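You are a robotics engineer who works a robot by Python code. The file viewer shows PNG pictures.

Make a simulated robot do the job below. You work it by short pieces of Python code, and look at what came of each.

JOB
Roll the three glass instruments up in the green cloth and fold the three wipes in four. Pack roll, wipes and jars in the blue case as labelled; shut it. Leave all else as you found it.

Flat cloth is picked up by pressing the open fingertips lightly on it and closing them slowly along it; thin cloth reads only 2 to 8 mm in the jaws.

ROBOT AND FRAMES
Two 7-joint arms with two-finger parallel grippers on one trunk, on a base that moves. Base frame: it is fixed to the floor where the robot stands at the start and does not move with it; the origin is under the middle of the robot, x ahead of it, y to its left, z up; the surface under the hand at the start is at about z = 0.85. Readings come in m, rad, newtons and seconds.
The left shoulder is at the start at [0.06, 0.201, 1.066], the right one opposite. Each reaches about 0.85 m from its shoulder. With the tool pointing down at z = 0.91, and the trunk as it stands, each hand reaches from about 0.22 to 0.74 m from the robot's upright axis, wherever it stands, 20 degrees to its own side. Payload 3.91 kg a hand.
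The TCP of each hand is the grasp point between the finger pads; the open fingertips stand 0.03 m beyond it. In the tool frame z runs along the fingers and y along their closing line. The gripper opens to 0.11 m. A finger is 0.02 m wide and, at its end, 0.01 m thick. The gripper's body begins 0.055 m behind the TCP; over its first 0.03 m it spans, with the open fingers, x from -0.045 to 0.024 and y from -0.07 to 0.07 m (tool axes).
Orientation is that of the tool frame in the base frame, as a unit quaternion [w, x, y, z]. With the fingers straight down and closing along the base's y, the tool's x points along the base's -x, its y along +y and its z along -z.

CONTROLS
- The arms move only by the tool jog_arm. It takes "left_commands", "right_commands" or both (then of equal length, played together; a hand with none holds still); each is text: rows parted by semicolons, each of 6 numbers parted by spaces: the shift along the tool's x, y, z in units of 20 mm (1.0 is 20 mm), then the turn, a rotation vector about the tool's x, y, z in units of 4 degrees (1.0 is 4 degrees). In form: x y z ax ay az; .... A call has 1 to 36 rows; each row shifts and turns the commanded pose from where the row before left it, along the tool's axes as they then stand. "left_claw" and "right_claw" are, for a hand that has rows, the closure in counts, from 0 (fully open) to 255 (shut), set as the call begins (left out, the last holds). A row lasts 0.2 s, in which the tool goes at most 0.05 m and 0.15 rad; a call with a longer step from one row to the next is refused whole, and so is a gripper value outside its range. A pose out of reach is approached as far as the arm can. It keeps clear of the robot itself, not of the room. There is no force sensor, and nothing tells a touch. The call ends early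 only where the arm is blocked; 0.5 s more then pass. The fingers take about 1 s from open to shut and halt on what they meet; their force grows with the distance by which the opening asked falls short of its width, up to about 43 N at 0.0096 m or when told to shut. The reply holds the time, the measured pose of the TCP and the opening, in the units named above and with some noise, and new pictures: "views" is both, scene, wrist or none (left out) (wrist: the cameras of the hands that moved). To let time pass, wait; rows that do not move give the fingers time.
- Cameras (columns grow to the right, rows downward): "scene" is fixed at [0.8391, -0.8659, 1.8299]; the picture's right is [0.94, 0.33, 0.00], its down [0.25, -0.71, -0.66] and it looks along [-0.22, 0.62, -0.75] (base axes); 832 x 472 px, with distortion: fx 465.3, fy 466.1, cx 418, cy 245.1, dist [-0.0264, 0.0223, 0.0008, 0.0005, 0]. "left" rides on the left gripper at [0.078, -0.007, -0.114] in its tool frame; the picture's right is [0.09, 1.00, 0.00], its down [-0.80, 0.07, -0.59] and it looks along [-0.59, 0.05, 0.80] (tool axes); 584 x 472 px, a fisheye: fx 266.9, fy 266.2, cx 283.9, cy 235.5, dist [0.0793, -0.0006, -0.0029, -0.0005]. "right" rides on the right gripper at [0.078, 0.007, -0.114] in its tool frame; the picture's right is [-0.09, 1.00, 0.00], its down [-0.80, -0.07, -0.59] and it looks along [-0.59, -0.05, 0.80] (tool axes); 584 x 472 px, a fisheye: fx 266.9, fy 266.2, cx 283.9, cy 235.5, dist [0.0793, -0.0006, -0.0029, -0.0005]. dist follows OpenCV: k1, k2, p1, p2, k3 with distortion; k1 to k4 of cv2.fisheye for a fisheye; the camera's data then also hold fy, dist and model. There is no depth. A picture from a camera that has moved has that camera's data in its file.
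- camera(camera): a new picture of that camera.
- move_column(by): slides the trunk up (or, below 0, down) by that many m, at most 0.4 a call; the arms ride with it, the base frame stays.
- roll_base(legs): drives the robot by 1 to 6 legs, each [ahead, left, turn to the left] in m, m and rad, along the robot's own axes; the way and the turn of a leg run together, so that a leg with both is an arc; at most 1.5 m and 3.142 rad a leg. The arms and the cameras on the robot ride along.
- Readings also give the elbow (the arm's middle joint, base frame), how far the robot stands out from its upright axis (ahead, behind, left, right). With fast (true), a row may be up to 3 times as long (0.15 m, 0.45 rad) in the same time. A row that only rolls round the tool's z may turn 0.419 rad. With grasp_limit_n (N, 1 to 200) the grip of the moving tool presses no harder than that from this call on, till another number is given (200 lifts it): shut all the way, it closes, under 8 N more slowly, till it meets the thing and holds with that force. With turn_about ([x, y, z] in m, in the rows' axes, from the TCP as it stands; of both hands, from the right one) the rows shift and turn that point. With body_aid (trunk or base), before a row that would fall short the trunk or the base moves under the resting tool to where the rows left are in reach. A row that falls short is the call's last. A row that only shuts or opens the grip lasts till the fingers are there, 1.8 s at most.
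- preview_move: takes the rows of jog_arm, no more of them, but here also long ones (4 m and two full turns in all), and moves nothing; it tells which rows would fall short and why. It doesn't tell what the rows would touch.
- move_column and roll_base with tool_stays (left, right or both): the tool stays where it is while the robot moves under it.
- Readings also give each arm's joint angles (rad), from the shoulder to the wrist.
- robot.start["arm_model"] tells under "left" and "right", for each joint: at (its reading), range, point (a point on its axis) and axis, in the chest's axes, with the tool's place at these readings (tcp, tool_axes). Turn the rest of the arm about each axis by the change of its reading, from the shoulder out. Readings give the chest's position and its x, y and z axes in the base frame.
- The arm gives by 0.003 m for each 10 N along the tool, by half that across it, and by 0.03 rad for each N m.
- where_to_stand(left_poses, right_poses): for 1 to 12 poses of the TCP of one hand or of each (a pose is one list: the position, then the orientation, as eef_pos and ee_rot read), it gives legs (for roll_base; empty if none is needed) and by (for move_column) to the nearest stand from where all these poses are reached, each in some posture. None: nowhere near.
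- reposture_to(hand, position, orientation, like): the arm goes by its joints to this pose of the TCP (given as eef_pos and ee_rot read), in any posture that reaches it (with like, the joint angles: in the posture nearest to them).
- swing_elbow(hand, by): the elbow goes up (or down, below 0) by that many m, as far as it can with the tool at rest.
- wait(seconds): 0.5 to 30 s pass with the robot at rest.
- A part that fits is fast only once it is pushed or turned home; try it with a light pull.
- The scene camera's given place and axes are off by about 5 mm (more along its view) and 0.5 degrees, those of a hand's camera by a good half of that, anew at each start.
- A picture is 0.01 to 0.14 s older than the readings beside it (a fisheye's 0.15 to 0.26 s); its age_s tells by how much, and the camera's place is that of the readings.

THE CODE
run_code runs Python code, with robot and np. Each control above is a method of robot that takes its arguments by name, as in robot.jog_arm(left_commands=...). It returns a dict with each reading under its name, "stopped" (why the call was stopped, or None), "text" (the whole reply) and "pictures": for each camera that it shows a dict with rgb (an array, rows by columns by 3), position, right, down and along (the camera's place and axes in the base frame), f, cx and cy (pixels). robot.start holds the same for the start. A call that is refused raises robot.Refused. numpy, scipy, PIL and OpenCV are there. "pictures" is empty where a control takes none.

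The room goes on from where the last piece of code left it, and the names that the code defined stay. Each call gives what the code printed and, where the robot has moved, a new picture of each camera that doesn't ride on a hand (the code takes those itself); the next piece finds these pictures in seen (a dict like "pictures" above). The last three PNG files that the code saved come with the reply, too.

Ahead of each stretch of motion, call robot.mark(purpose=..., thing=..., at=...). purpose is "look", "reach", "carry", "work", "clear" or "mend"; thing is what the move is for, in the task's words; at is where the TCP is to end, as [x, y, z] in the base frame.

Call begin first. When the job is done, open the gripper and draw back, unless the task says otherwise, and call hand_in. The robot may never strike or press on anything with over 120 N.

Request:
begin()

```text
The code runs in /workdir/runs/start0.
clock: 0.0
left_eef_pos: [0.3088, -0.0141, 1.3214]
left_ee_rot: [0.0, 0.001, 1.0, 0.0]
left_gripper_width: 0.11
left_joint angles: [-1.042, 0.389, -0.12, 1.033, -0.178, 1.998, 0.871]
left_elbow: [0.125, 0.205, 1.397]
right_eef_pos: [0.3852, -0.4002, 1.2291]
right_ee_rot: [-0.001, -0.001, 1.0, 0.002]
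right_gripper_width: 0.11
right_joint angles: [0.279, 0.082, 0.11, 1.237, -0.358, 1.752, -0.25]
right_elbow: [0.086, -0.324, 1.38]
trunk travel left (down, up): [-0.51, 0.08]
robot x, y, heading: [-0.0034, -0.0018, 0.002]
stands out: [0.43, 0.29, 0.3, 0.47]
chest position: [0.0013, -0.001, 1.0655]
chest axes: [[1.0, 0.0, -0.0012], [0.0, 1.0, 0.0009], [0.0012, -0.0009, 1.0]]
at 0 s; pictures: scene
```

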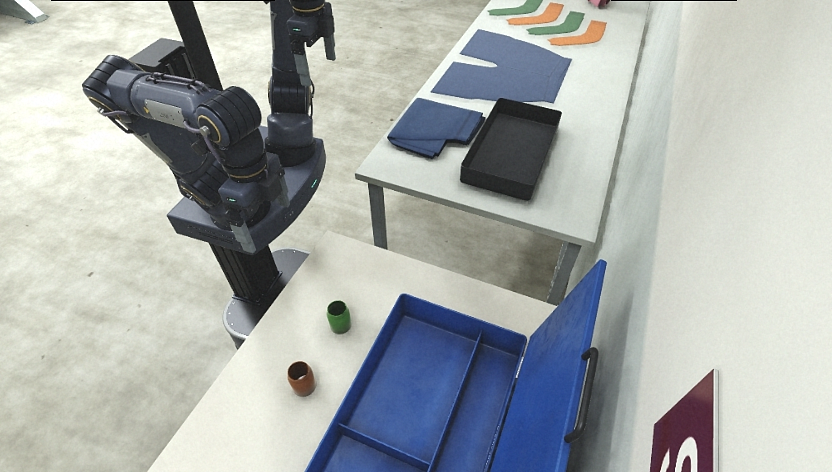

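```python
from PIL import Image
import cv2, json
print(robot.start.keys())
print(robot.start['text'])
print(robot.start['arm_model'])
def save(p,name,scale=1):
    im=Image.fromarray(p['rgb'])
    if scale!=1: im=im.resize((int(im.width*scale),int(im.height*scale)),Image.LANCZOS)
    im.save(name)
P={}
for c in ['scene','left','right']:
    r=robot.camera(camera=c)
    p=r['pictures'][c]; P[c]=p
    print(c,{k:v for k,v in p.items() if k!='rgb'})
    save(p,c+'.png',2)
```

```text
dict_keys(['stopped', 'text', 'clock', 'left_eef_pos', 'left_ee_rot', 'left_gripper_width', 'left_joint angles', 'left_elbow', 'right_eef_pos', 'right_ee_rot', 'right_gripper_width', 'right_joint angles', 'right_elbow', 'trunk travel left (down, up)', 'robot x, y, heading', 'stands out', 'chest position', 'chest axes', 'pictures', 'arm_model'])
clock: 0.0
left_eef_pos: [0.3088, -0.0141, 1.3214]
left_ee_rot: [0.0, 0.001, 1.0, 0.0]
left_gripper_width: 0.11
left_joint angles: [-1.042, 0.389, -0.12, 1.033, -0.178, 1.998, 0.871]
left_elbow: [0.125, 0.205, 1.397]
right_eef_pos: [0.3852, -0.4002, 1.2291]
right_ee_rot: [-0.001, -0.001, 1.0, 0.002]
right_gripper_width: 0.11
right_joint angles: [0.279, 0.082, 0.11, 1.237, -0.358, 1.752, -0.25]
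right_elbow: [0.086, -0.324, 1.38]
trunk travel left (down, up): [-0.51, 0.08]
robot x, y, heading: [-0.0034, -0.0018, 0.002]
stands out: [0.43, 0.29, 0.3, 0.47]
chest position: [0.0013, -0.001, 1.0655]
chest axes: [[1.0, 0.0, -0.0012], [0.0, 1.0, 0.0009], [0.0012, -0.0009, 1.0]]
{'left': {'at': [-1.04231, 0.38903, -0.12043, 1.03254, -0.1789, 1.9977, 0.87109], 'range': [[-2.25147, 2.25147], [-1.46608, 2.05949], [-2.56563, 2.56563], [0.03491, 2.6529], [-2.86234, 2.86234], [-2.00713, 2.00713], [-3.00197, 3.00197]], 'point': [[0.0589, 0.147, -0.151], [0.0587, 0.2024, 0.0001], [0.078, 0.2034, 0.0997], [0.123, 0.2059, 0.3319], [0.1813, 0.1364, 0.3735], [0.3053, -0.0114, 0.4619], [0.3054, -0.0115, 0.3919]], 'axis': [[-0.0011, 0.3437, 0.9391], [0.8638, 0.4735, -0.1723], [-0.1901, -0.0105, -0.9817], [0.8015, 0.5759, -0.1614], [-0.5843, 0.6964, -0.4166], [0.766, 0.6429, 0.0004], [-0.002, 0.0019, 1.0]], 'slides': [False, False, False, False, False, False, False], 'tcp': [0.3057, -0.0117, 0.2569], 'tool_axes': [[-1.0, 0.0015, -0.002], [0.0015, 1.0, -0.0019], [0.002, -0.0019, -1.0]]}, 'right': {'at': [0.27943, 0.08133, 0.10926, 1.23691, -0.35744, 1.75161, -0.24941], 'range': [[-2.25147, 2.25147], [-1.46608, 2.05949], [-2.56563, 2.56563], [0.03491, 2.6529], [-2.86234, 2.86234], [-2.00713, 2.00713], [-3.00197, 3.00197]], 'point': [[0.0589, -0.1454, -0.1508], [0.0587, -0.2005, 0.0005], [0.0666, -0.2372, 0.0947], [0.0848, -0.3228, 0.3145], [0.18, -0.347, 0.3324], [0.3823, -0.3983, 0.3705], [0.3823, -0.3982, 0.3005]], 'axis': [[0.0011, 0.3421, -0.9397], [0.2754, 0.9032, 0.3291], [0.077, -0.362, 0.929], [0.1692, 0.923, 0.3456], [0.9535, -0.242, 0.1795], [0.2457, 0.9693, 0.0016], [0.0, 0.0016, -1.0]], 'slides': [False, False, False, False, False, False, False], 'tcp': [0.3823, -0.398, 0.1655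], 'tool_axes': [[-1.0, -0.0011, 0.0], [-0.0011, 1.0, 0.0016], [0.0, 0.0016, -1.0]]}}
scene {'position': array([ 0.8391, -0.8659,  1.8299]), 'right': array([0.944 , 0.3301, 0.    ]), 'down': array([ 0.2489, -0.712 , -0.6566]), 'along': array([-0.2167,  0.6198, -0.7542]), 'f': 465.3, 'cx': 418.0, 'cy': 245.1, 'fy': 466.1, 'dist': array([-0.0264,  0.0223,  0.0008,  0.0005,  0.    ]), 'model': 'radial', 'age_s': 0.08}
left {'position': array([ 0.2307, -0.0206,  1.4344]), 'right': array([-8.680e-02,  9.963e-01,  1.000e-04]), 'down': array([0.8008, 0.0697, 0.5949]), 'along': array([ 0.5927,  0.0516, -0.8038]), 'f': 266.9, 'cx': 283.9, 'cy': 235.5, 'fy': 266.2, 'dist': array([ 0.0793, -0.0006, -0.0029, -0.0005]), 'model': 'fisheye', 'age_s': 0.184}
right {'position': array([ 0.3067, -0.394 ,  1.3422]), 'right': array([0.0866, 0.9962, 0.0036]), 'down': array([ 0.8021, -0.0719,  0.5928]), 'along': array([ 0.5909, -0.0484, -0.8053]), 'f': 266.9, 'cx': 283.9, 'cy': 235.5, 'fy': 266.2, 'dist': array([ 0.0793, -0.0006, -0.0029, -0.0005]), 'model': 'fisheye', 'age_s': 0.238}
at 0 s; pictures: scene.png, left.png, right.png
```

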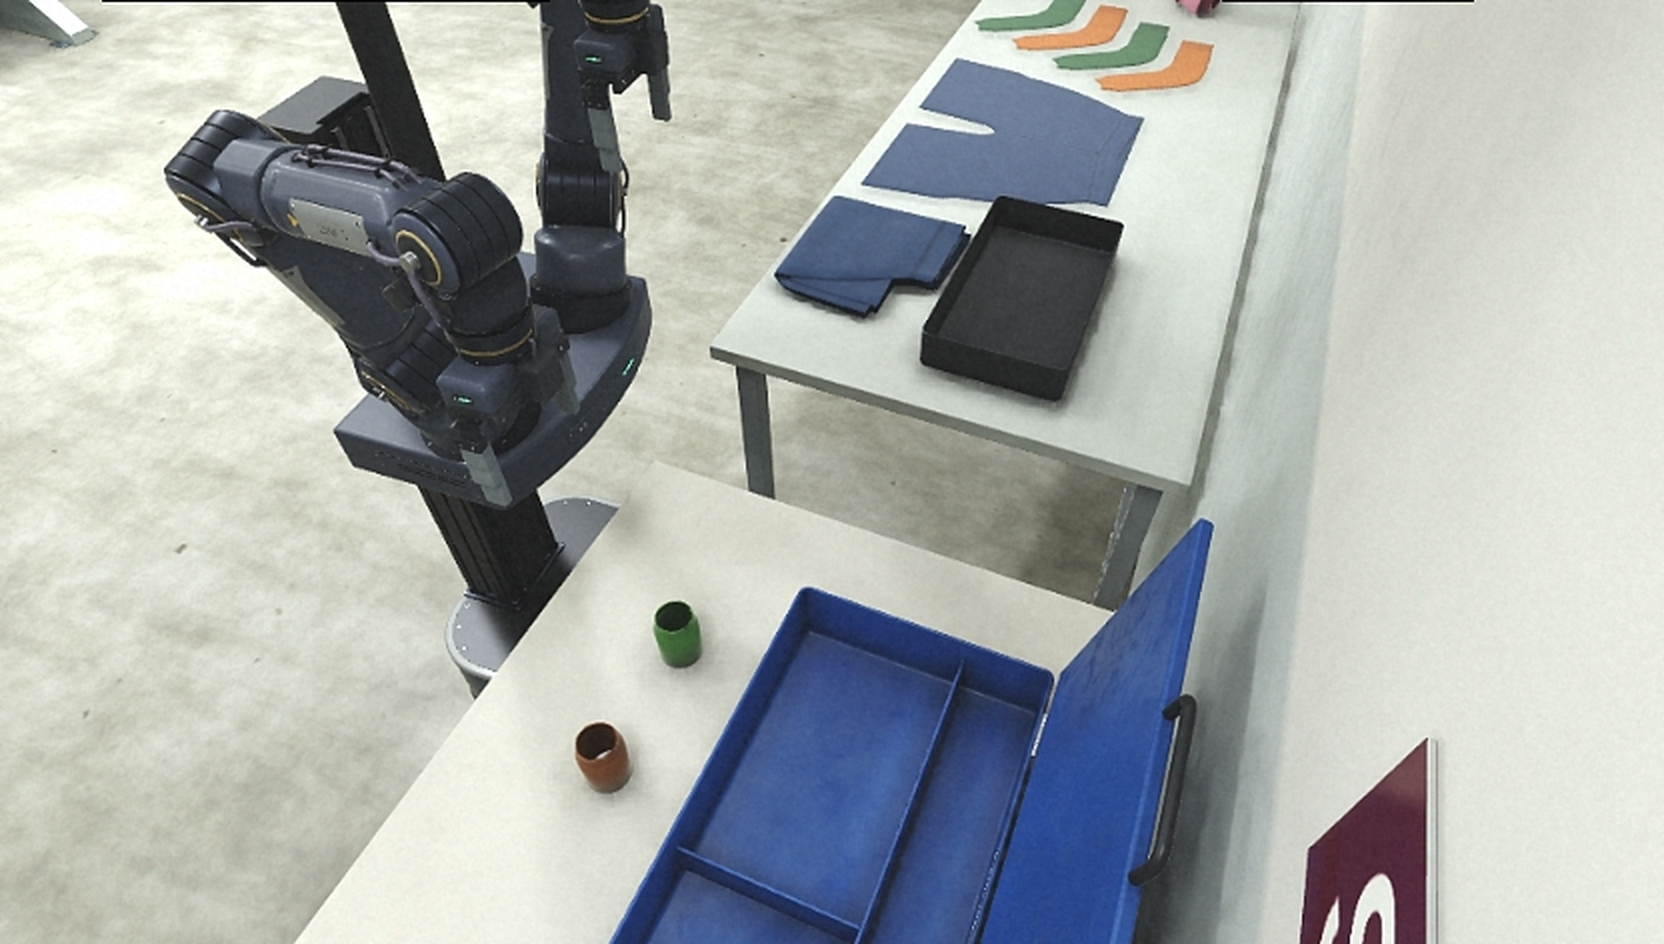

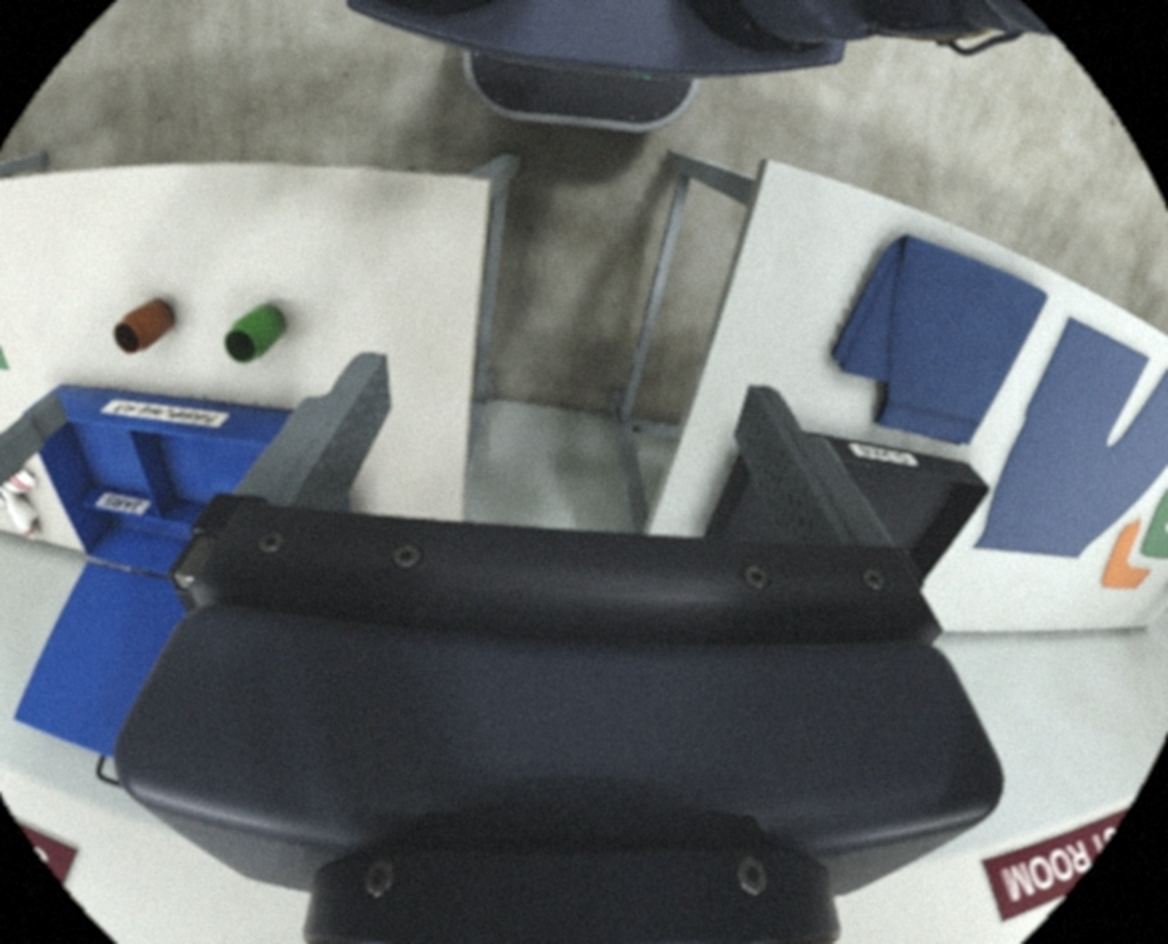

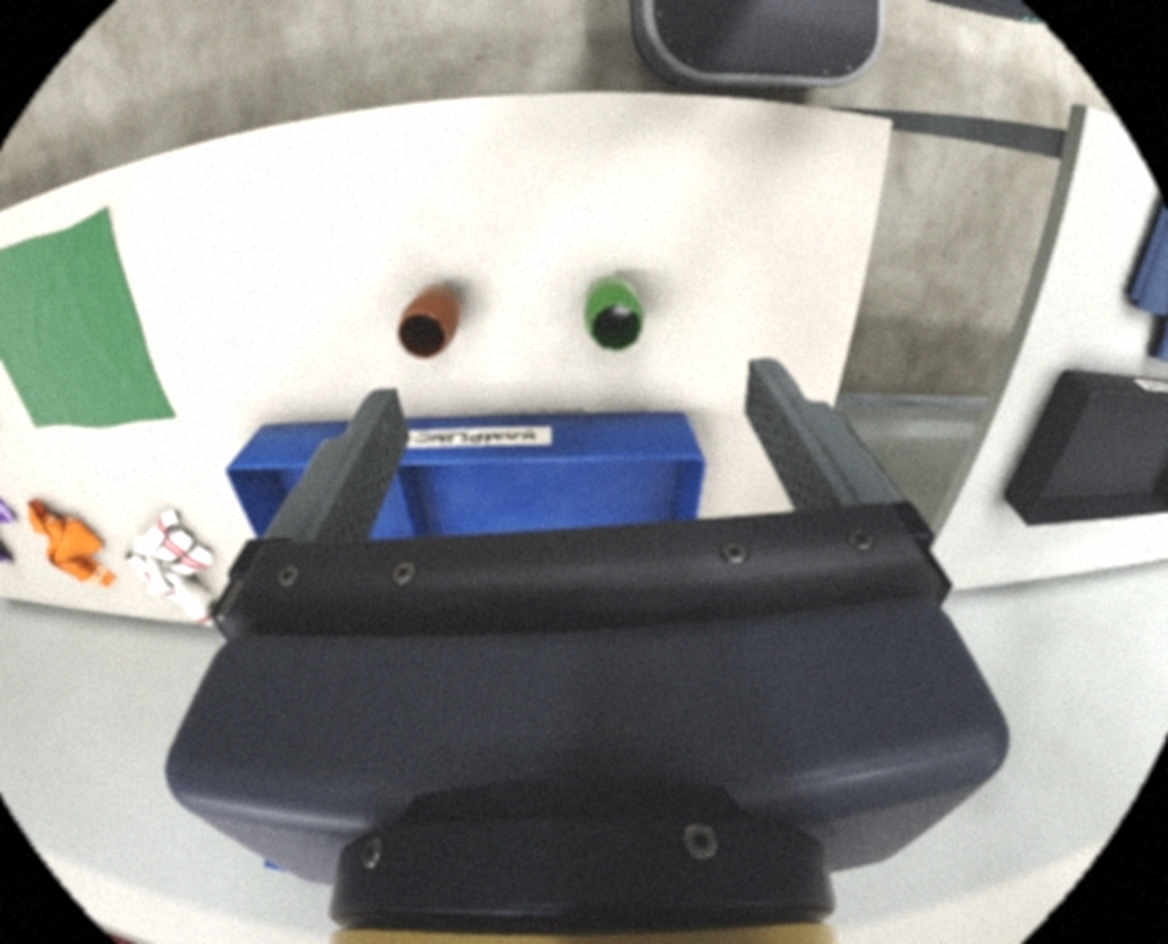

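```python
from scipy.spatial.transform import Rotation as Rot
def Rcam(p): return np.stack([p['right'],p['down'],p['along']],0).astype(float)
def project(p,X):
    X=np.atleast_2d(np.asarray(X,float)); c=(X-p['position'])@Rcam(p).T
    d=np.asarray(p['dist'],float)
    if p['model']=='fisheye':
        r=np.hypot(c[:,0],c[:,1]); th=np.arctan2(r,c[:,2])
        thd=th*(1+d[0]*th**2+d[1]*th**4+d[2]*th**6+d[3]*th**8)
        s=thd/np.maximum(r,1e-9)
        u=p['f']*c[:,0]*s+p['cx']; v=p['fy']*c[:,1]*s+p['cy']
        bad=th>1.5
    else:
        z=np.maximum(c[:,2],1e-6); x=c[:,0]/z; y=c[:,1]/z; r2=x*x+y*y
        k=1+d[0]*r2+d[1]*r2**2+d[4]*r2**3
        xd=x*k+2*d[2]*x*y+d[3]*(r2+2*x*x); yd=y*k+d[2]*(r2+2*y*y)+2*d[3]*x*y
        u=p['f']*xd+p['cx']; v=p['fy']*yd+p['cy']; bad=(c[:,2]<=0)|(r2>2.5)
    u=np.where(bad,-1e3,u); v=np.where(bad,-1e3,v)
    return np.stack([u,v],1)
def ray(p,uv):
    uv=np.atleast_2d(np.asarray(uv,float)); d=np.asarray(p['dist'],float)
    x=(uv[:,0]-p['cx'])/p['f']; y=(uv[:,1]-p['cy'])/p['fy']
    if p['model']=='fisheye':
        thd=np.hypot(x,y); th=thd.copy()
        for i in range(20):
            f=th*(1+d[0]*th**2+d[1]*th**4+d[2]*th**6+d[3]*th**8)-thd
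            df=1+3*d[0]*th**2+5*d[1]*th**4+7*d[2]*th**6+9*d[3]*th**8
            th=th-f/df
        s=np.sin(th)/np.maximum(thd,1e-9)
        c=np.stack([x*s,y*s,np.cos(th)],1)
    else:
        K=np.array([[p['f'],0,p['cx']],[0,p['fy'],p['cy']],[0,0,1]])
        n=cv2.undistortPoints(uv.reshape(-1,1,2),K,d).reshape(-1,2)
        c=np.c_[n,np.ones(len(n))]; c/=np.linalg.norm(c,axis=1)[:,None]
    return c@Rcam(p)
def onplane(p,uv,z):
    d=ray(p,uv); t=(z-p['position'][2])/d[:,2]
    return p['position']+d*t[:,None]
def triang(obs):
    A=np.zeros((3,3)); b=np.zeros(3)
    for p,uv in obs:
        d=ray(p,uv)[0]; M=np.eye(3)-np.outer(d,d); A+=M; b+=M@p['position']
    X=np.linalg.solve(A,b)
    return X,[np.round(project(p,X)[0]-np.asarray(uv),1) for p,uv in obs]
def ortho(p,xr,yr,z,res=0.001,grid=0.05,name=None):
    # top view: up = +x, left = +y
    xs=np.arange(xr[1],xr[0],-res); ys=np.arange(yr[1],yr[0],-res)
    Y,X=np.meshgrid(ys,xs)
    uv=project(p,np.stack([X.ravel(),Y.ravel(),np.full(X.size,z)],1)).astype(np.float32)
    im=cv2.remap(p['rgb'],uv[:,0].reshape(X.shape),uv[:,1].reshape(X.shape),cv2.INTER_CUBIC)
    im=np.ascontiguousarray(im)
    if grid:
        ov=im.copy()
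        for gx in np.arange(np.ceil(xr[0]/grid)*grid,xr[1],grid):
            r=int(round((xr[1]-gx)/res)); cv2.line(ov,(0,r),(im.shape[1],r),(255,0,255),1)
        for gy in np.arange(np.ceil(yr[0]/grid)*grid,yr[1],grid):
            c=int(round((yr[1]-gy)/res)); cv2.line(ov,(c,0),(c,im.shape[0]),(255,0,255),1)
        im=cv2.addWeighted(im,0.78,ov,0.22,0)
        for gx in np.arange(np.ceil(xr[0]/grid)*grid,xr[1],grid):
            r=int(round((xr[1]-gx)/res)); cv2.putText(im,'%.2f'%gx,(2,r-2),0,0.4,(255,0,0),1)
        for gy in np.arange(np.ceil(yr[0]/grid)*grid,yr[1],grid):
            c=int(round((yr[1]-gy)/res)); cv2.putText(im,'%.2f'%gy,(c-18,11),0,0.36,(255,0,0),1)
    if name: Image.fromarray(im).save(name)
    return im
ortho(P['right'],(0.0,1.1),(-1.7,0.3),0.85,0.00125,0.1,'o1.png')
ortho(P['scene'],(0.0,1.1),(-1.0,0.6),0.85,0.00125,0.1,'o2.png')
ortho(P['left'],(0.0,1.1),(-1.4,0.6),0.85,0.00125,0.1,'o3.png')
print(triang([(P['scene'],(654/2,461/2)),(P['left'],(490/2,180/2)),(P['right'],(891/2,119/2))]))
print('green top',triang([(P['scene'],(675/2,616/2)),(P['left'],(241/2,346/2)),(P['right'],(616/2,326/2))]))
print('brown top',triang([(P['scene'],(599/2,741/2)),(P['left'],(128/2,338/2)),(P['right'],(422/2,336/2))]))
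```

```text
(array([ 0.29705367, -0.09742899,  0.85152919]), [array([1. , 0.7]), array([-1.1,  0.5]), array([ 1.7, -2. ])])
green top (array([ 0.46659897, -0.36640619,  0.92554098]), [array([-0.4,  0.3]), array([0.2, 1. ]), array([ 0.2, -0.9])])
brown top (array([ 0.45826852, -0.53113705,  0.92322039]), [array([-0.1, -0.2]), array([0.6, 1.3]), array([-1.2, -1.6])])
at 0 s; pictures: o1.png, o2.png, o3.png
```

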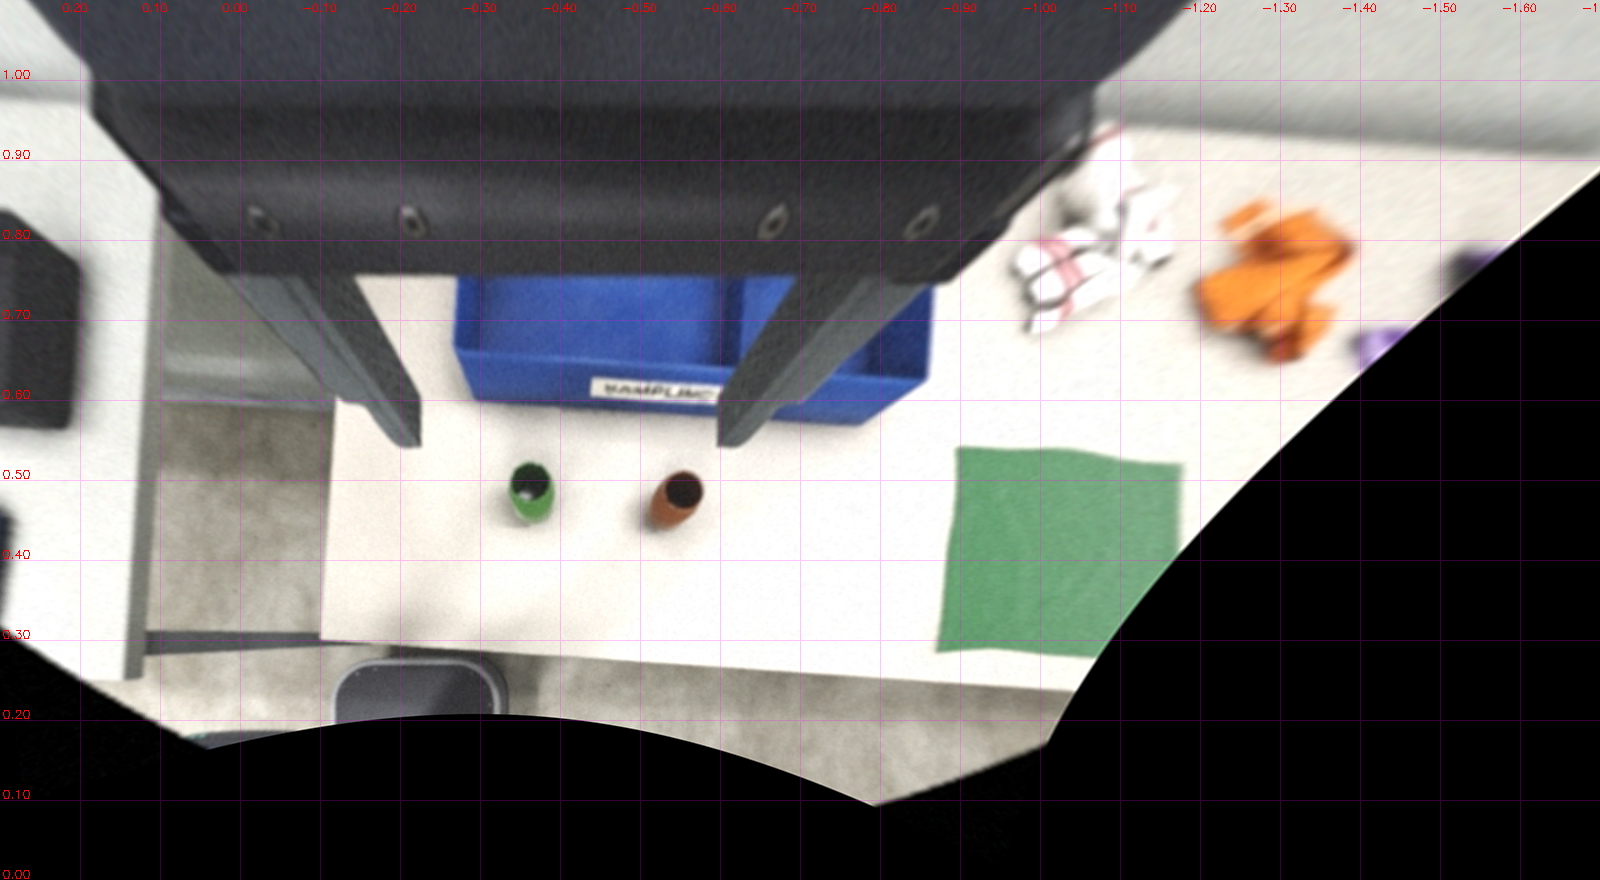

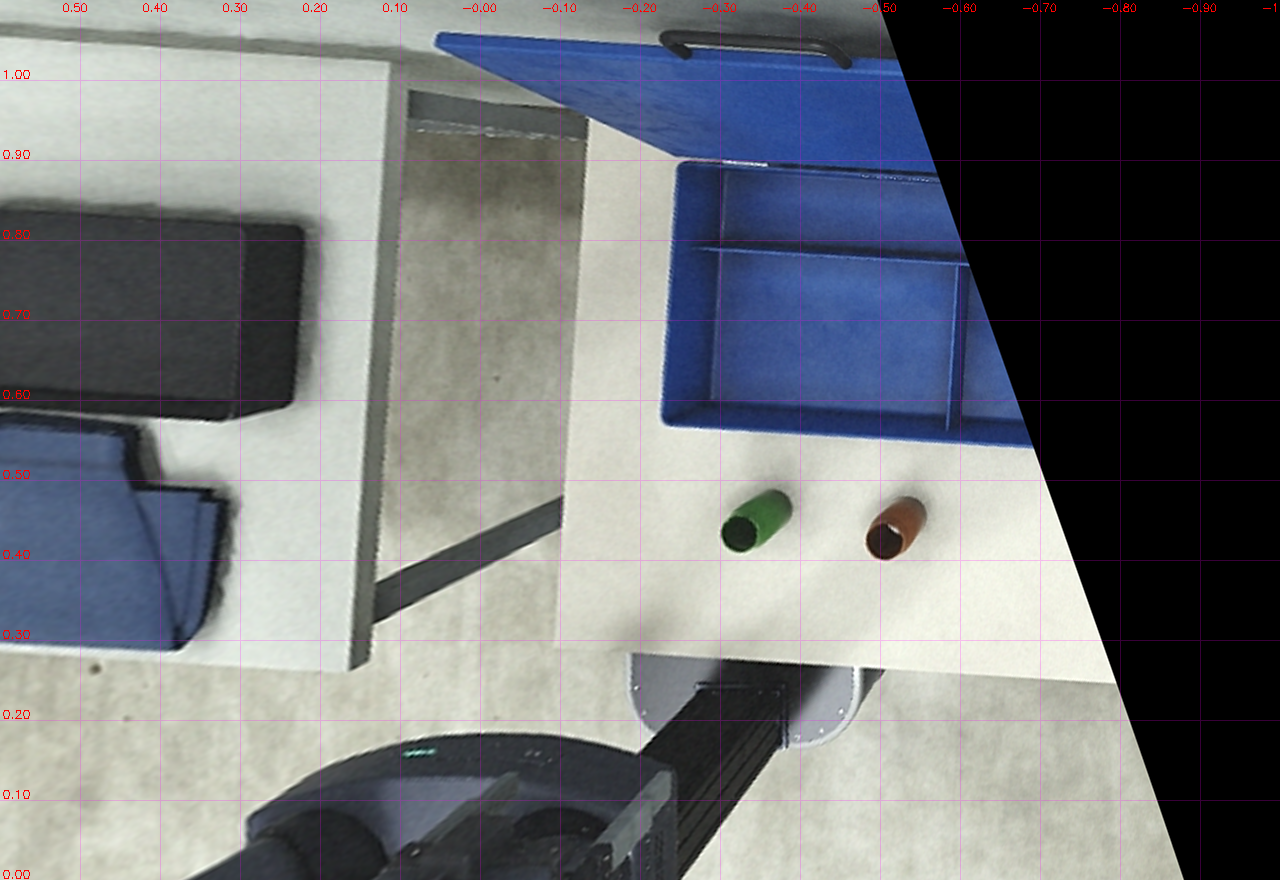

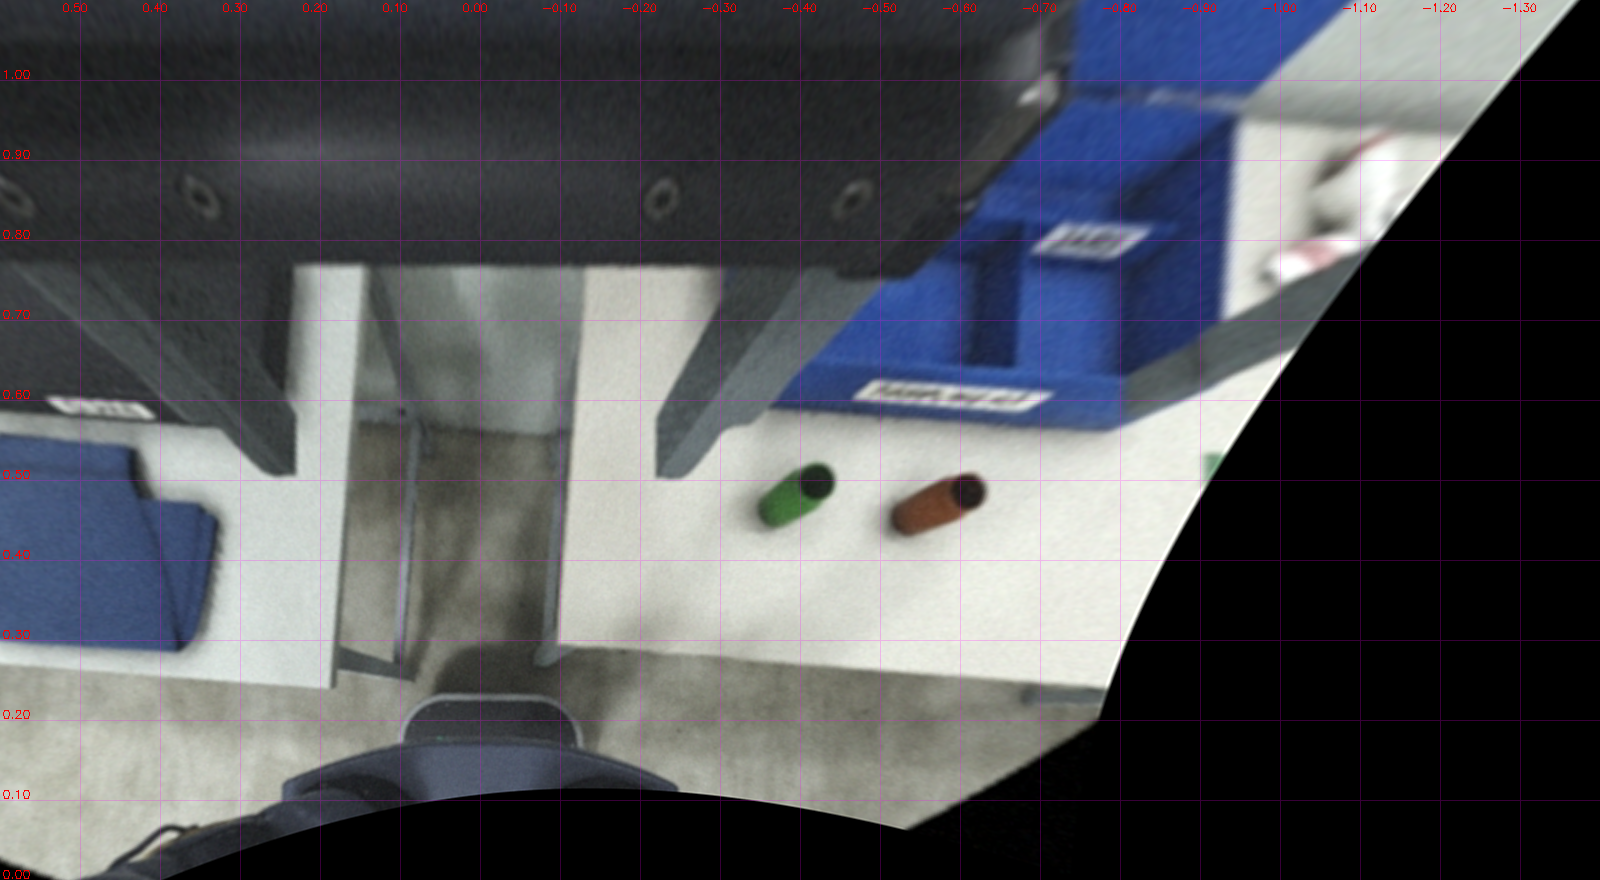

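```python
def keep(r):
    global S
    S=r; return r
def brief(r=None):
    r=r or S
    for k in ['stopped','clock','left_eef_pos','left_ee_rot','left_gripper_width','right_eef_pos','right_ee_rot','right_gripper_width','robot x, y, heading','trunk travel left (down, up)']:
        print(k,r.get(k),end=' | ')
    print()
def cam(c):
    r=robot.camera(camera=c); return r['pictures'][c]
P0=dict(P)
robot.mark(purpose='reach',thing='green cloth',at=[0.30,-1.47,1.23])
r=keep(robot.roll_base(legs=[[-0.033,-1.05,-0.065]]))
print(r['text'])
P={c:cam(c) for c in ['left','right']}
P1=dict(P)
save(P['left'],'left.png',2); save(P['right'],'right.png',2)
ortho(P['right'],(0.0,1.1),(-2.6,-0.6),0.85,0.00125,0.1,'o1.png')
```

```text
clock: 5.4
left_eef_pos: [0.2552, -1.0634, 1.3215]
left_ee_rot: [-0.001, 0.019, 1.0, 0.0]
left_gripper_width: 0.11
left_joint angles: [-1.042, 0.387, -0.12, 1.035, -0.18, 1.998, 0.871]
left_elbow: [0.079, -0.839, 1.398]
right_eef_pos: [0.3168, -1.4525, 1.2295]
right_ee_rot: [-0.002, 0.018, 1.0, 0.002]
right_gripper_width: 0.11
right_joint angles: [0.279, 0.08, 0.11, 1.237, -0.358, 1.752, -0.25]
right_elbow: [0.021, -1.366, 1.38]
trunk travel left (down, up): [-0.51, 0.08]
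robot x, y, heading: [-0.0527, -1.0376, -0.039]
stands out: [0.43, 0.29, 0.3, 0.47]
chest position: [-0.0516, -1.0398, 1.0655]
chest axes: [[0.9993, -0.0376, -0.0011], [0.0376, 0.9993, 0.0005], [0.0011, -0.0005, 1.0]]
at 5 s; pictures: scene, left.png, right.png, o1.png
```

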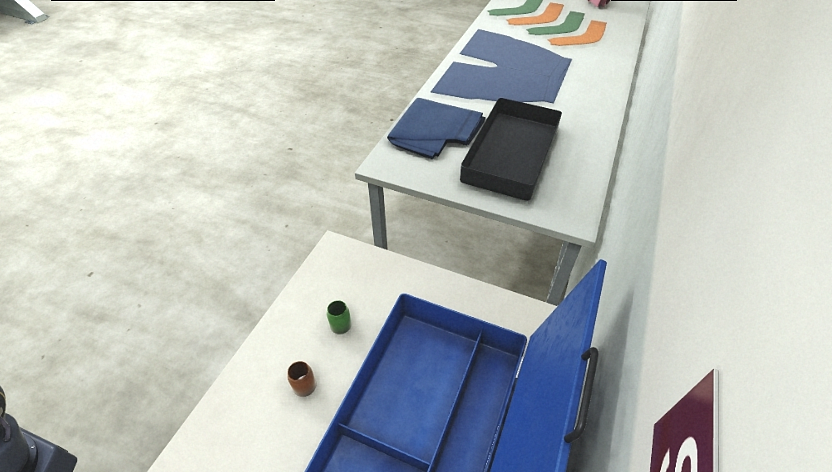

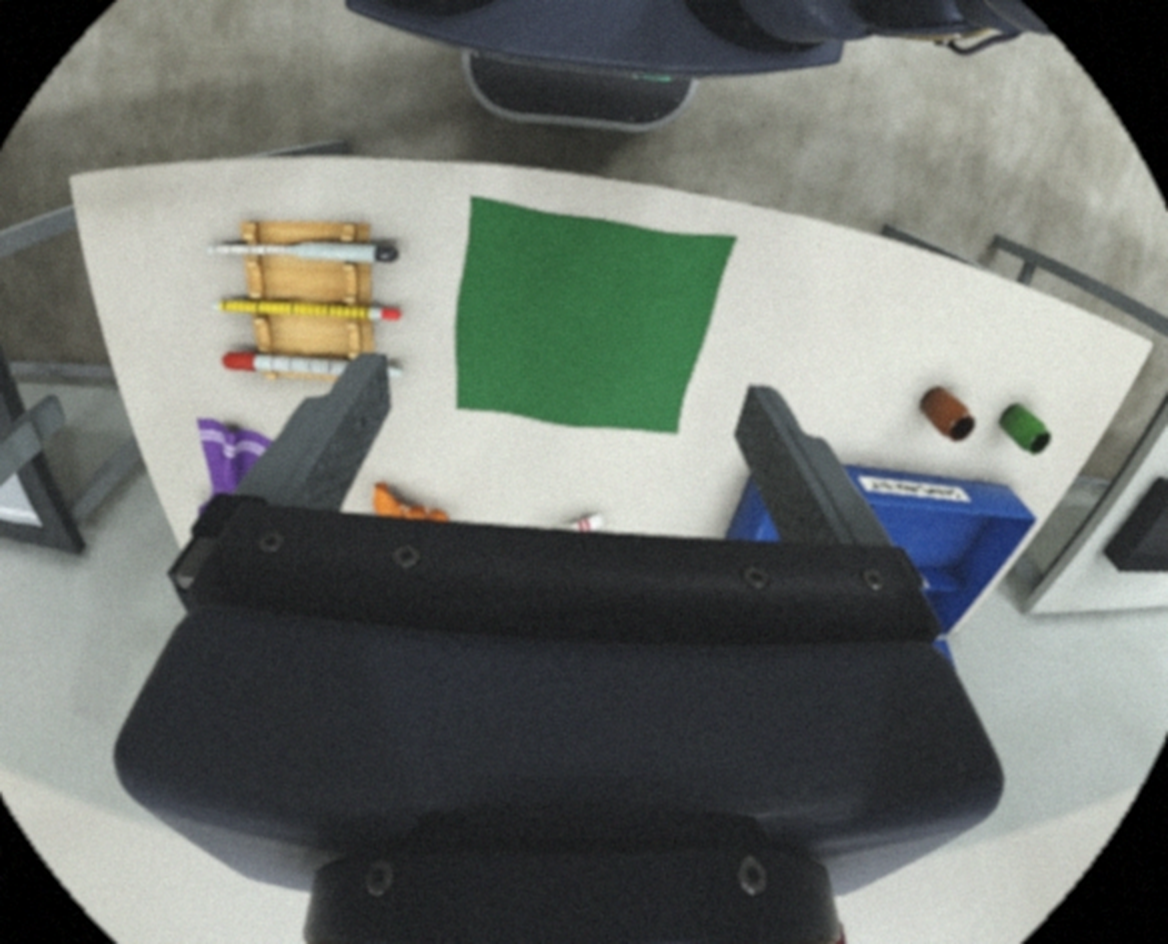

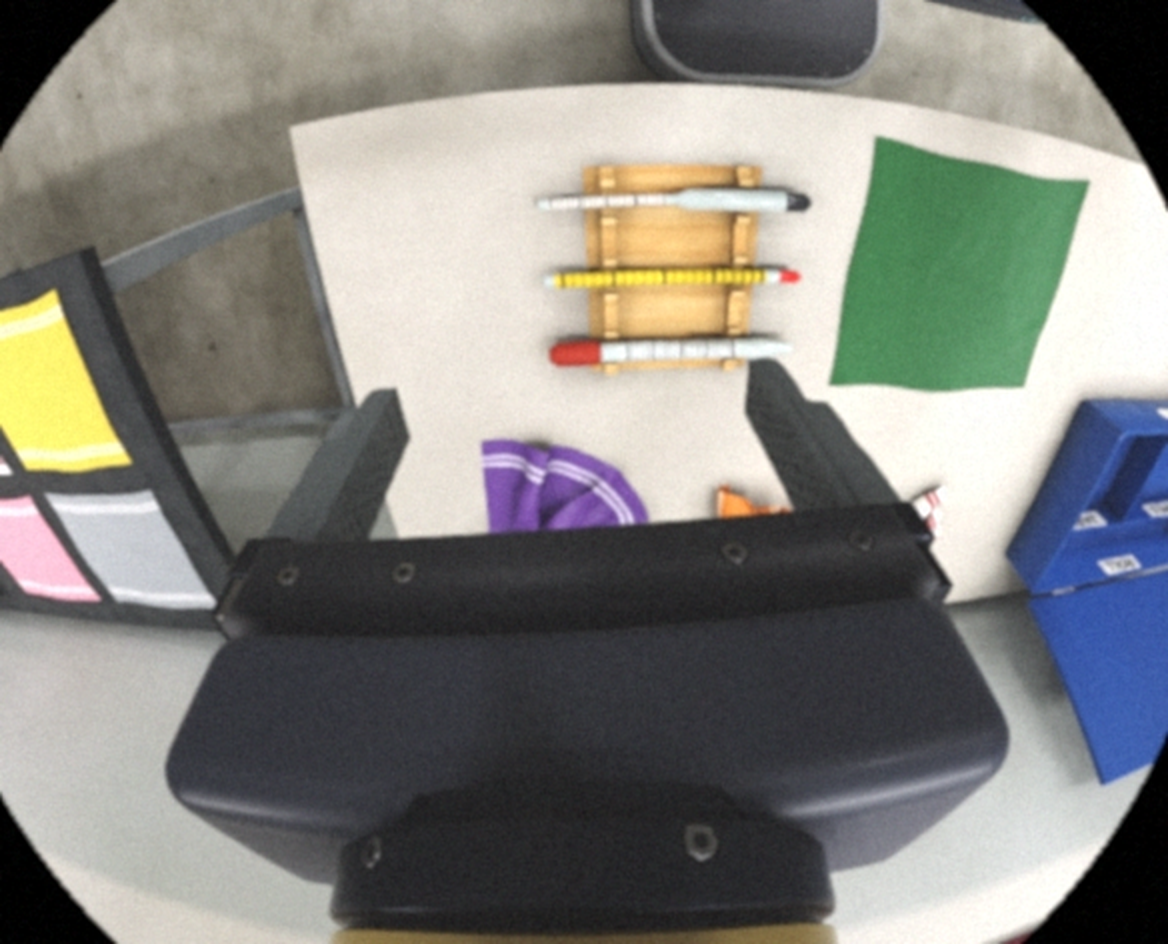

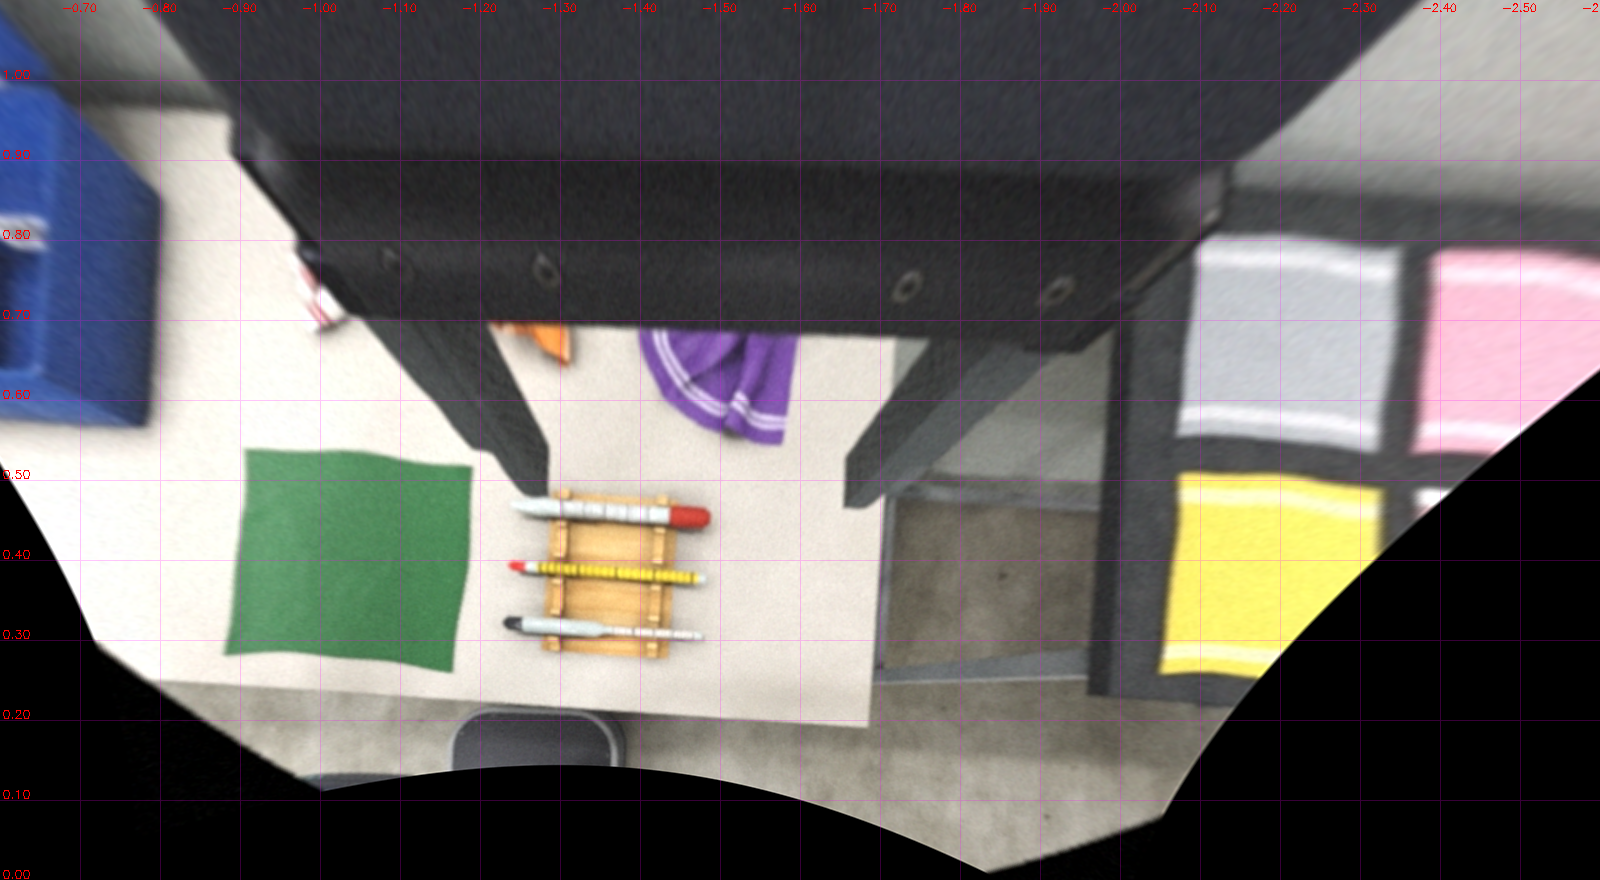

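```python
def camavg(c,n=6):
    ps=[cam(c) for i in range(n)]
    p=dict(ps[-1]); p['rgb']=np.clip(np.mean([q['rgb'].astype(float) for q in ps],0)+0.5,0,255).astype(np.uint8)
    for k in ['position','right','down','along']: p[k]=np.mean([q[k] for q in ps],0)
    return p
def crop(p,box,scale,name,step=10):
    x0,y0,x1,y1=box
    im=cv2.resize(p['rgb'][y0:y1,x0:x1],None,fx=scale,fy=scale,interpolation=cv2.INTER_CUBIC)
    im=np.ascontiguousarray(im)
    if step:
        for u in range((x0+step-1)//step*step,x1,step):
            c=int((u-x0+0.5)*scale); cv2.line(im,(c,0),(c,6),(255,0,0),1)
            if u%(2*step)==0: cv2.putText(im,str(u),(c-12,18),0,0.4,(255,0,0),1)
        for v in range((y0+step-1)//step*step,y1,step):
            c=int((v-y0+0.5)*scale); cv2.line(im,(0,c),(6,c),(255,0,0),1)
            if v%(2*step)==0: cv2.putText(im,str(v),(8,c+4),0,0.4,(255,0,0),1)
    if name: Image.fromarray(im).save(name)
    return im
PL=camavg('left'); PR=camavg('right')
print(robot.wait.__doc__)
a=ortho(PL,(0.2,0.6),(-1.55,-0.85),0.85,0.0005,0.05,'o1.png')
b=ortho(PR,(0.2,0.6),(-1.55,-0.85),0.85,0.0005,0.05,'o2.png')
crop(PR,(430,170,584,400),5,'c.png')
```

```text
None
at 5 s; pictures: o1.png, o2.png, c.png
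```

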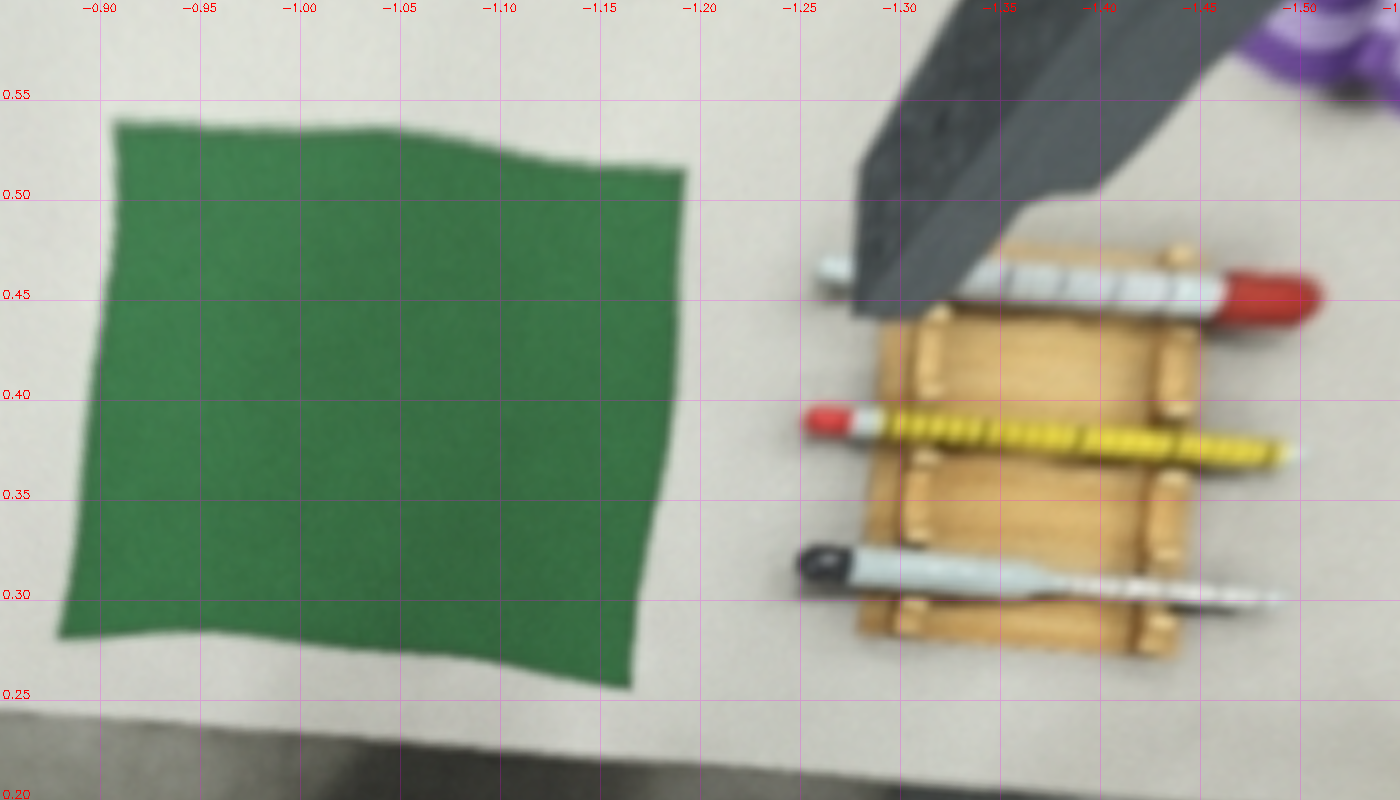

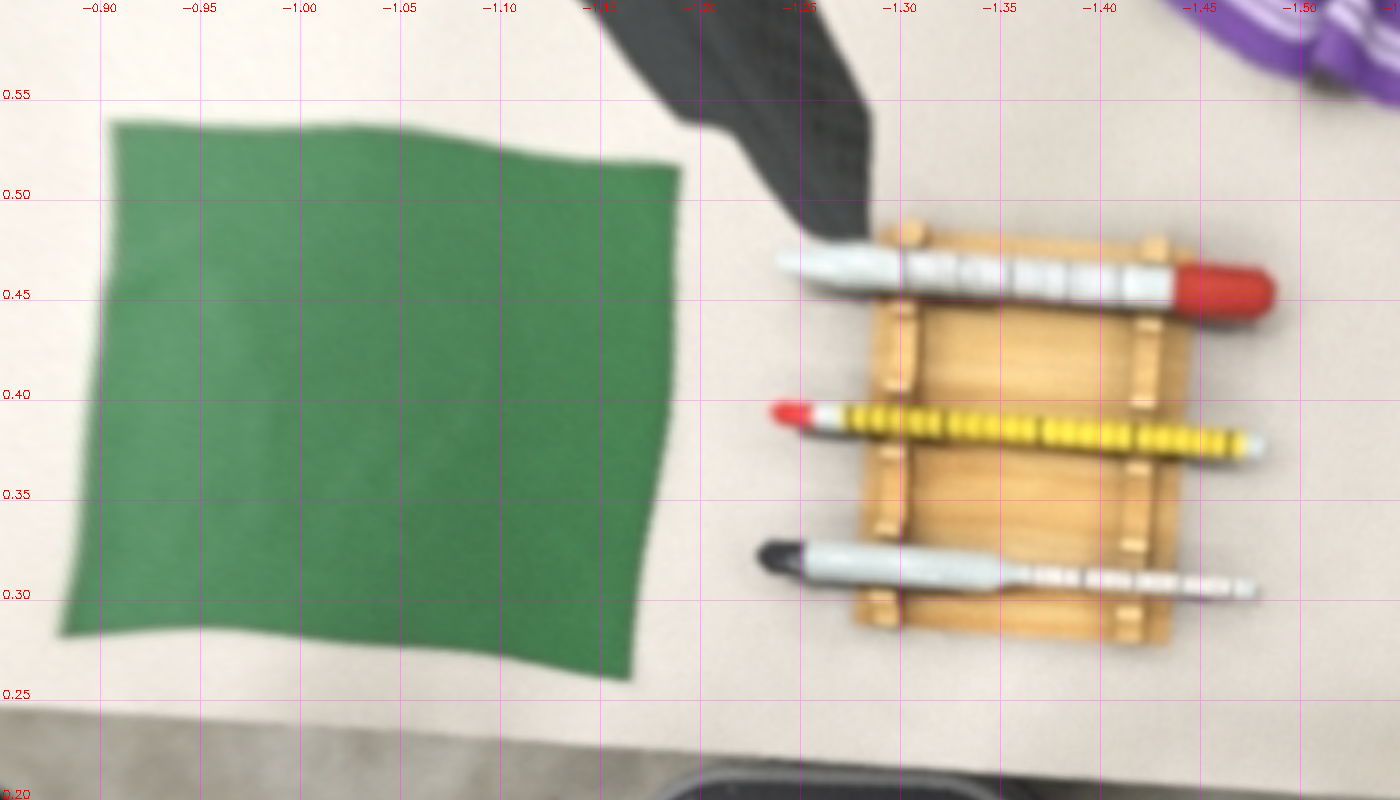

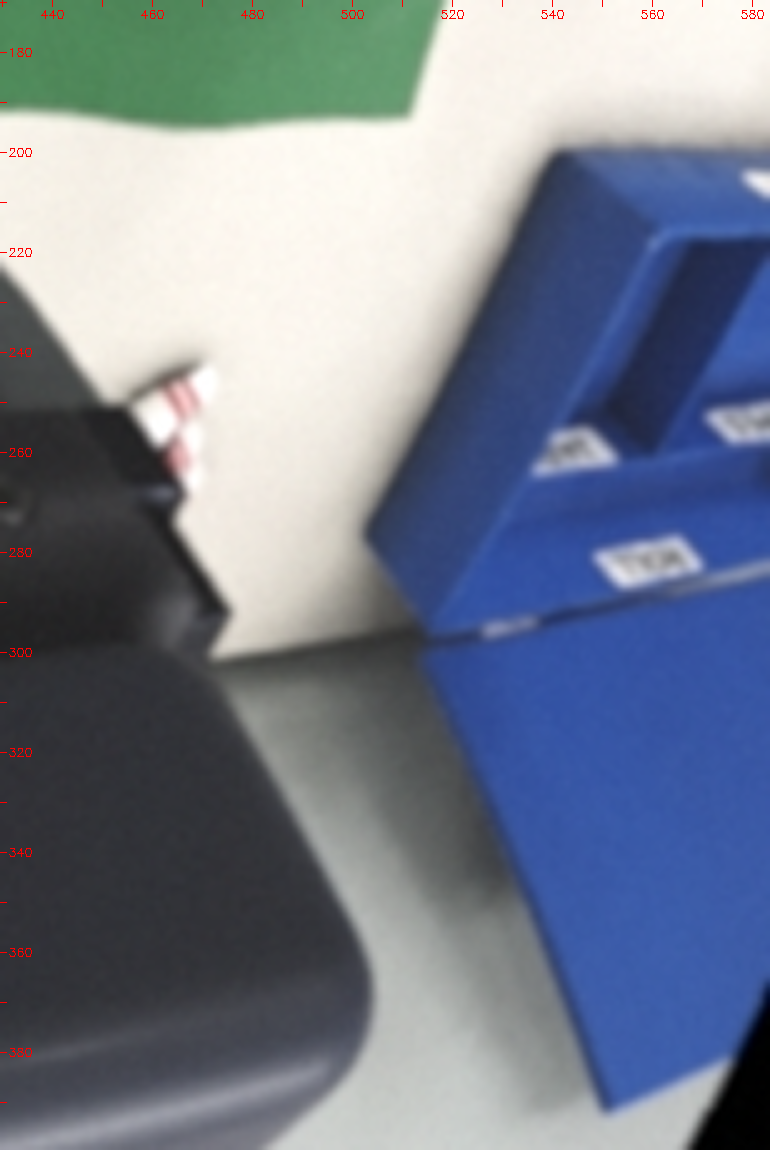

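```python
def tri_o(obs):
    # obs: list of (picture,(x,y) on the plane z=0.85)
    return triang([(p,project(p,[xy[0],xy[1],0.85])[0]) for p,xy in obs])
pts={'hyd_bulb':((0.318,-1.248),(0.322,-1.228)),'hyd_band':((0.317,-1.276),(0.321,-1.252)),'hyd_end':((0.300,-1.494),(0.305,-1.481)),
'th_tip':((0.390,-1.251),(0.393,-1.235)),'th_red':((0.389,-1.276),(0.3925,-1.256)),'th_end':((0.374,-1.504),(0.378,-1.483)),
'pip_end':((0.451,-1.512),(0.453,-1.488)),'pip_band':((0.453,-1.463),(0.4555,-1.437)),'pip_tip':((0.465,-1.259),(0.470,-1.238)),
'c_nl':((0.280,-0.878),(0.281,-0.879)),'c_nr':((0.255,-1.167),(0.2595,-1.167)),'c_fl':((0.540,-0.906),(0.540,-0.904)),'c_fr':((0.516,-1.194),(0.518,-1.192))}
for k,(a,b) in pts.items():
    X,e=tri_o([(PL,a),(PR,b)]); print(k,np.round(X,4),e)

R0=np.array([[-1.,0,0],[0,1,0],[0,0,-1]])
def q2R(q): return Rot.from_quat([q[1],q[2],q[3],q[0]]).as_matrix()
def R2q(R):
    q=Rot.from_matrix(R).as_quat(); return [q[3],q[0],q[1],q[2]]
def Rax(ax,deg): 
    ax=np.asarray(ax,float); return Rot.from_rotvec(ax/np.linalg.norm(ax)*np.radians(deg)).as_matrix()
def down(yaw): return Rax([0,0,1],yaw)@R0
def meas(h,r=None):
    r=r or S
    return np.array(r[h+'_eef_pos'],float),q2R(r[h+'_ee_rot'])
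r=robot.camera(camera='right'); print([k for k in r.keys()]); print(r['text'])
# where the fingertips ought to show
for h,p in (('left',PL),('right',PR)):
    pos,R=meas(h)
    im=crop(p,(150,150,450,300),4,None)
    for sx in (-0.01,0.01):
        for sy in (-0.065,-0.055,0.055,0.065):
            uv=project(p,pos+R@np.array([sx,sy,0.03]))[0]
            cv2.circle(im,(int((uv[0]-150+0.5)*4),int((uv[1]-150+0.5)*4)),3,(255,0,0),-1)
    Image.fromarray(im).save(h+'.png')
```

```text
hyd_bulb [ 0.3147 -1.2399  0.876 ] [array([0.2, 1.4]), array([-0.2, -1.6])]
hyd_band [ 0.3127 -1.2647  0.8814] [array([0.2, 1.5]), array([-0.2, -1.8])]
hyd_end [ 0.2992 -1.4797  0.8696] [array([0.3, 1.4]), array([-0.4, -1.8])]
th_tip [ 0.3843 -1.2444  0.8713] [array([0.1, 0.9]), array([-0.1, -1. ])]
th_red [ 0.3818 -1.2666  0.8767] [array([0.1, 1. ]), array([-0.1, -1.2])]
th_end [ 0.3661 -1.4805  0.8821] [array([0.1, 1.2]), array([-0.3, -1.5])]
pip_end [ 0.4355 -1.4846  0.8866] [array([0. , 0.6]), array([-0.1, -0.8])]
pip_band [ 0.4368 -1.4375  0.8883] [array([0. , 0.7]), array([-0.1, -0.9])]
pip_tip [ 0.4542 -1.2501  0.8778] [array([0. , 1.1]), array([-0.1, -1.3])]
c_nl [ 0.2808 -0.8773  0.8482] [array([0. , 0.2]), array([-0. , -0.2])]
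c_nr [ 0.2574 -1.1669  0.8491] [array([0.1, 1.1]), array([-0.1, -1.2])]
c_fl [ 0.5388 -0.9064  0.852 ] [array([0.1, 0. ]), array([-0.1,  0. ])]
c_fr [ 0.5157 -1.1935  0.8524] [array([0. , 0.4]), array([-0.1, -0.4])]
['stopped', 'text', 'taken', 'pictures']
taken
at 5 s; pictures: left.png, right.png
```

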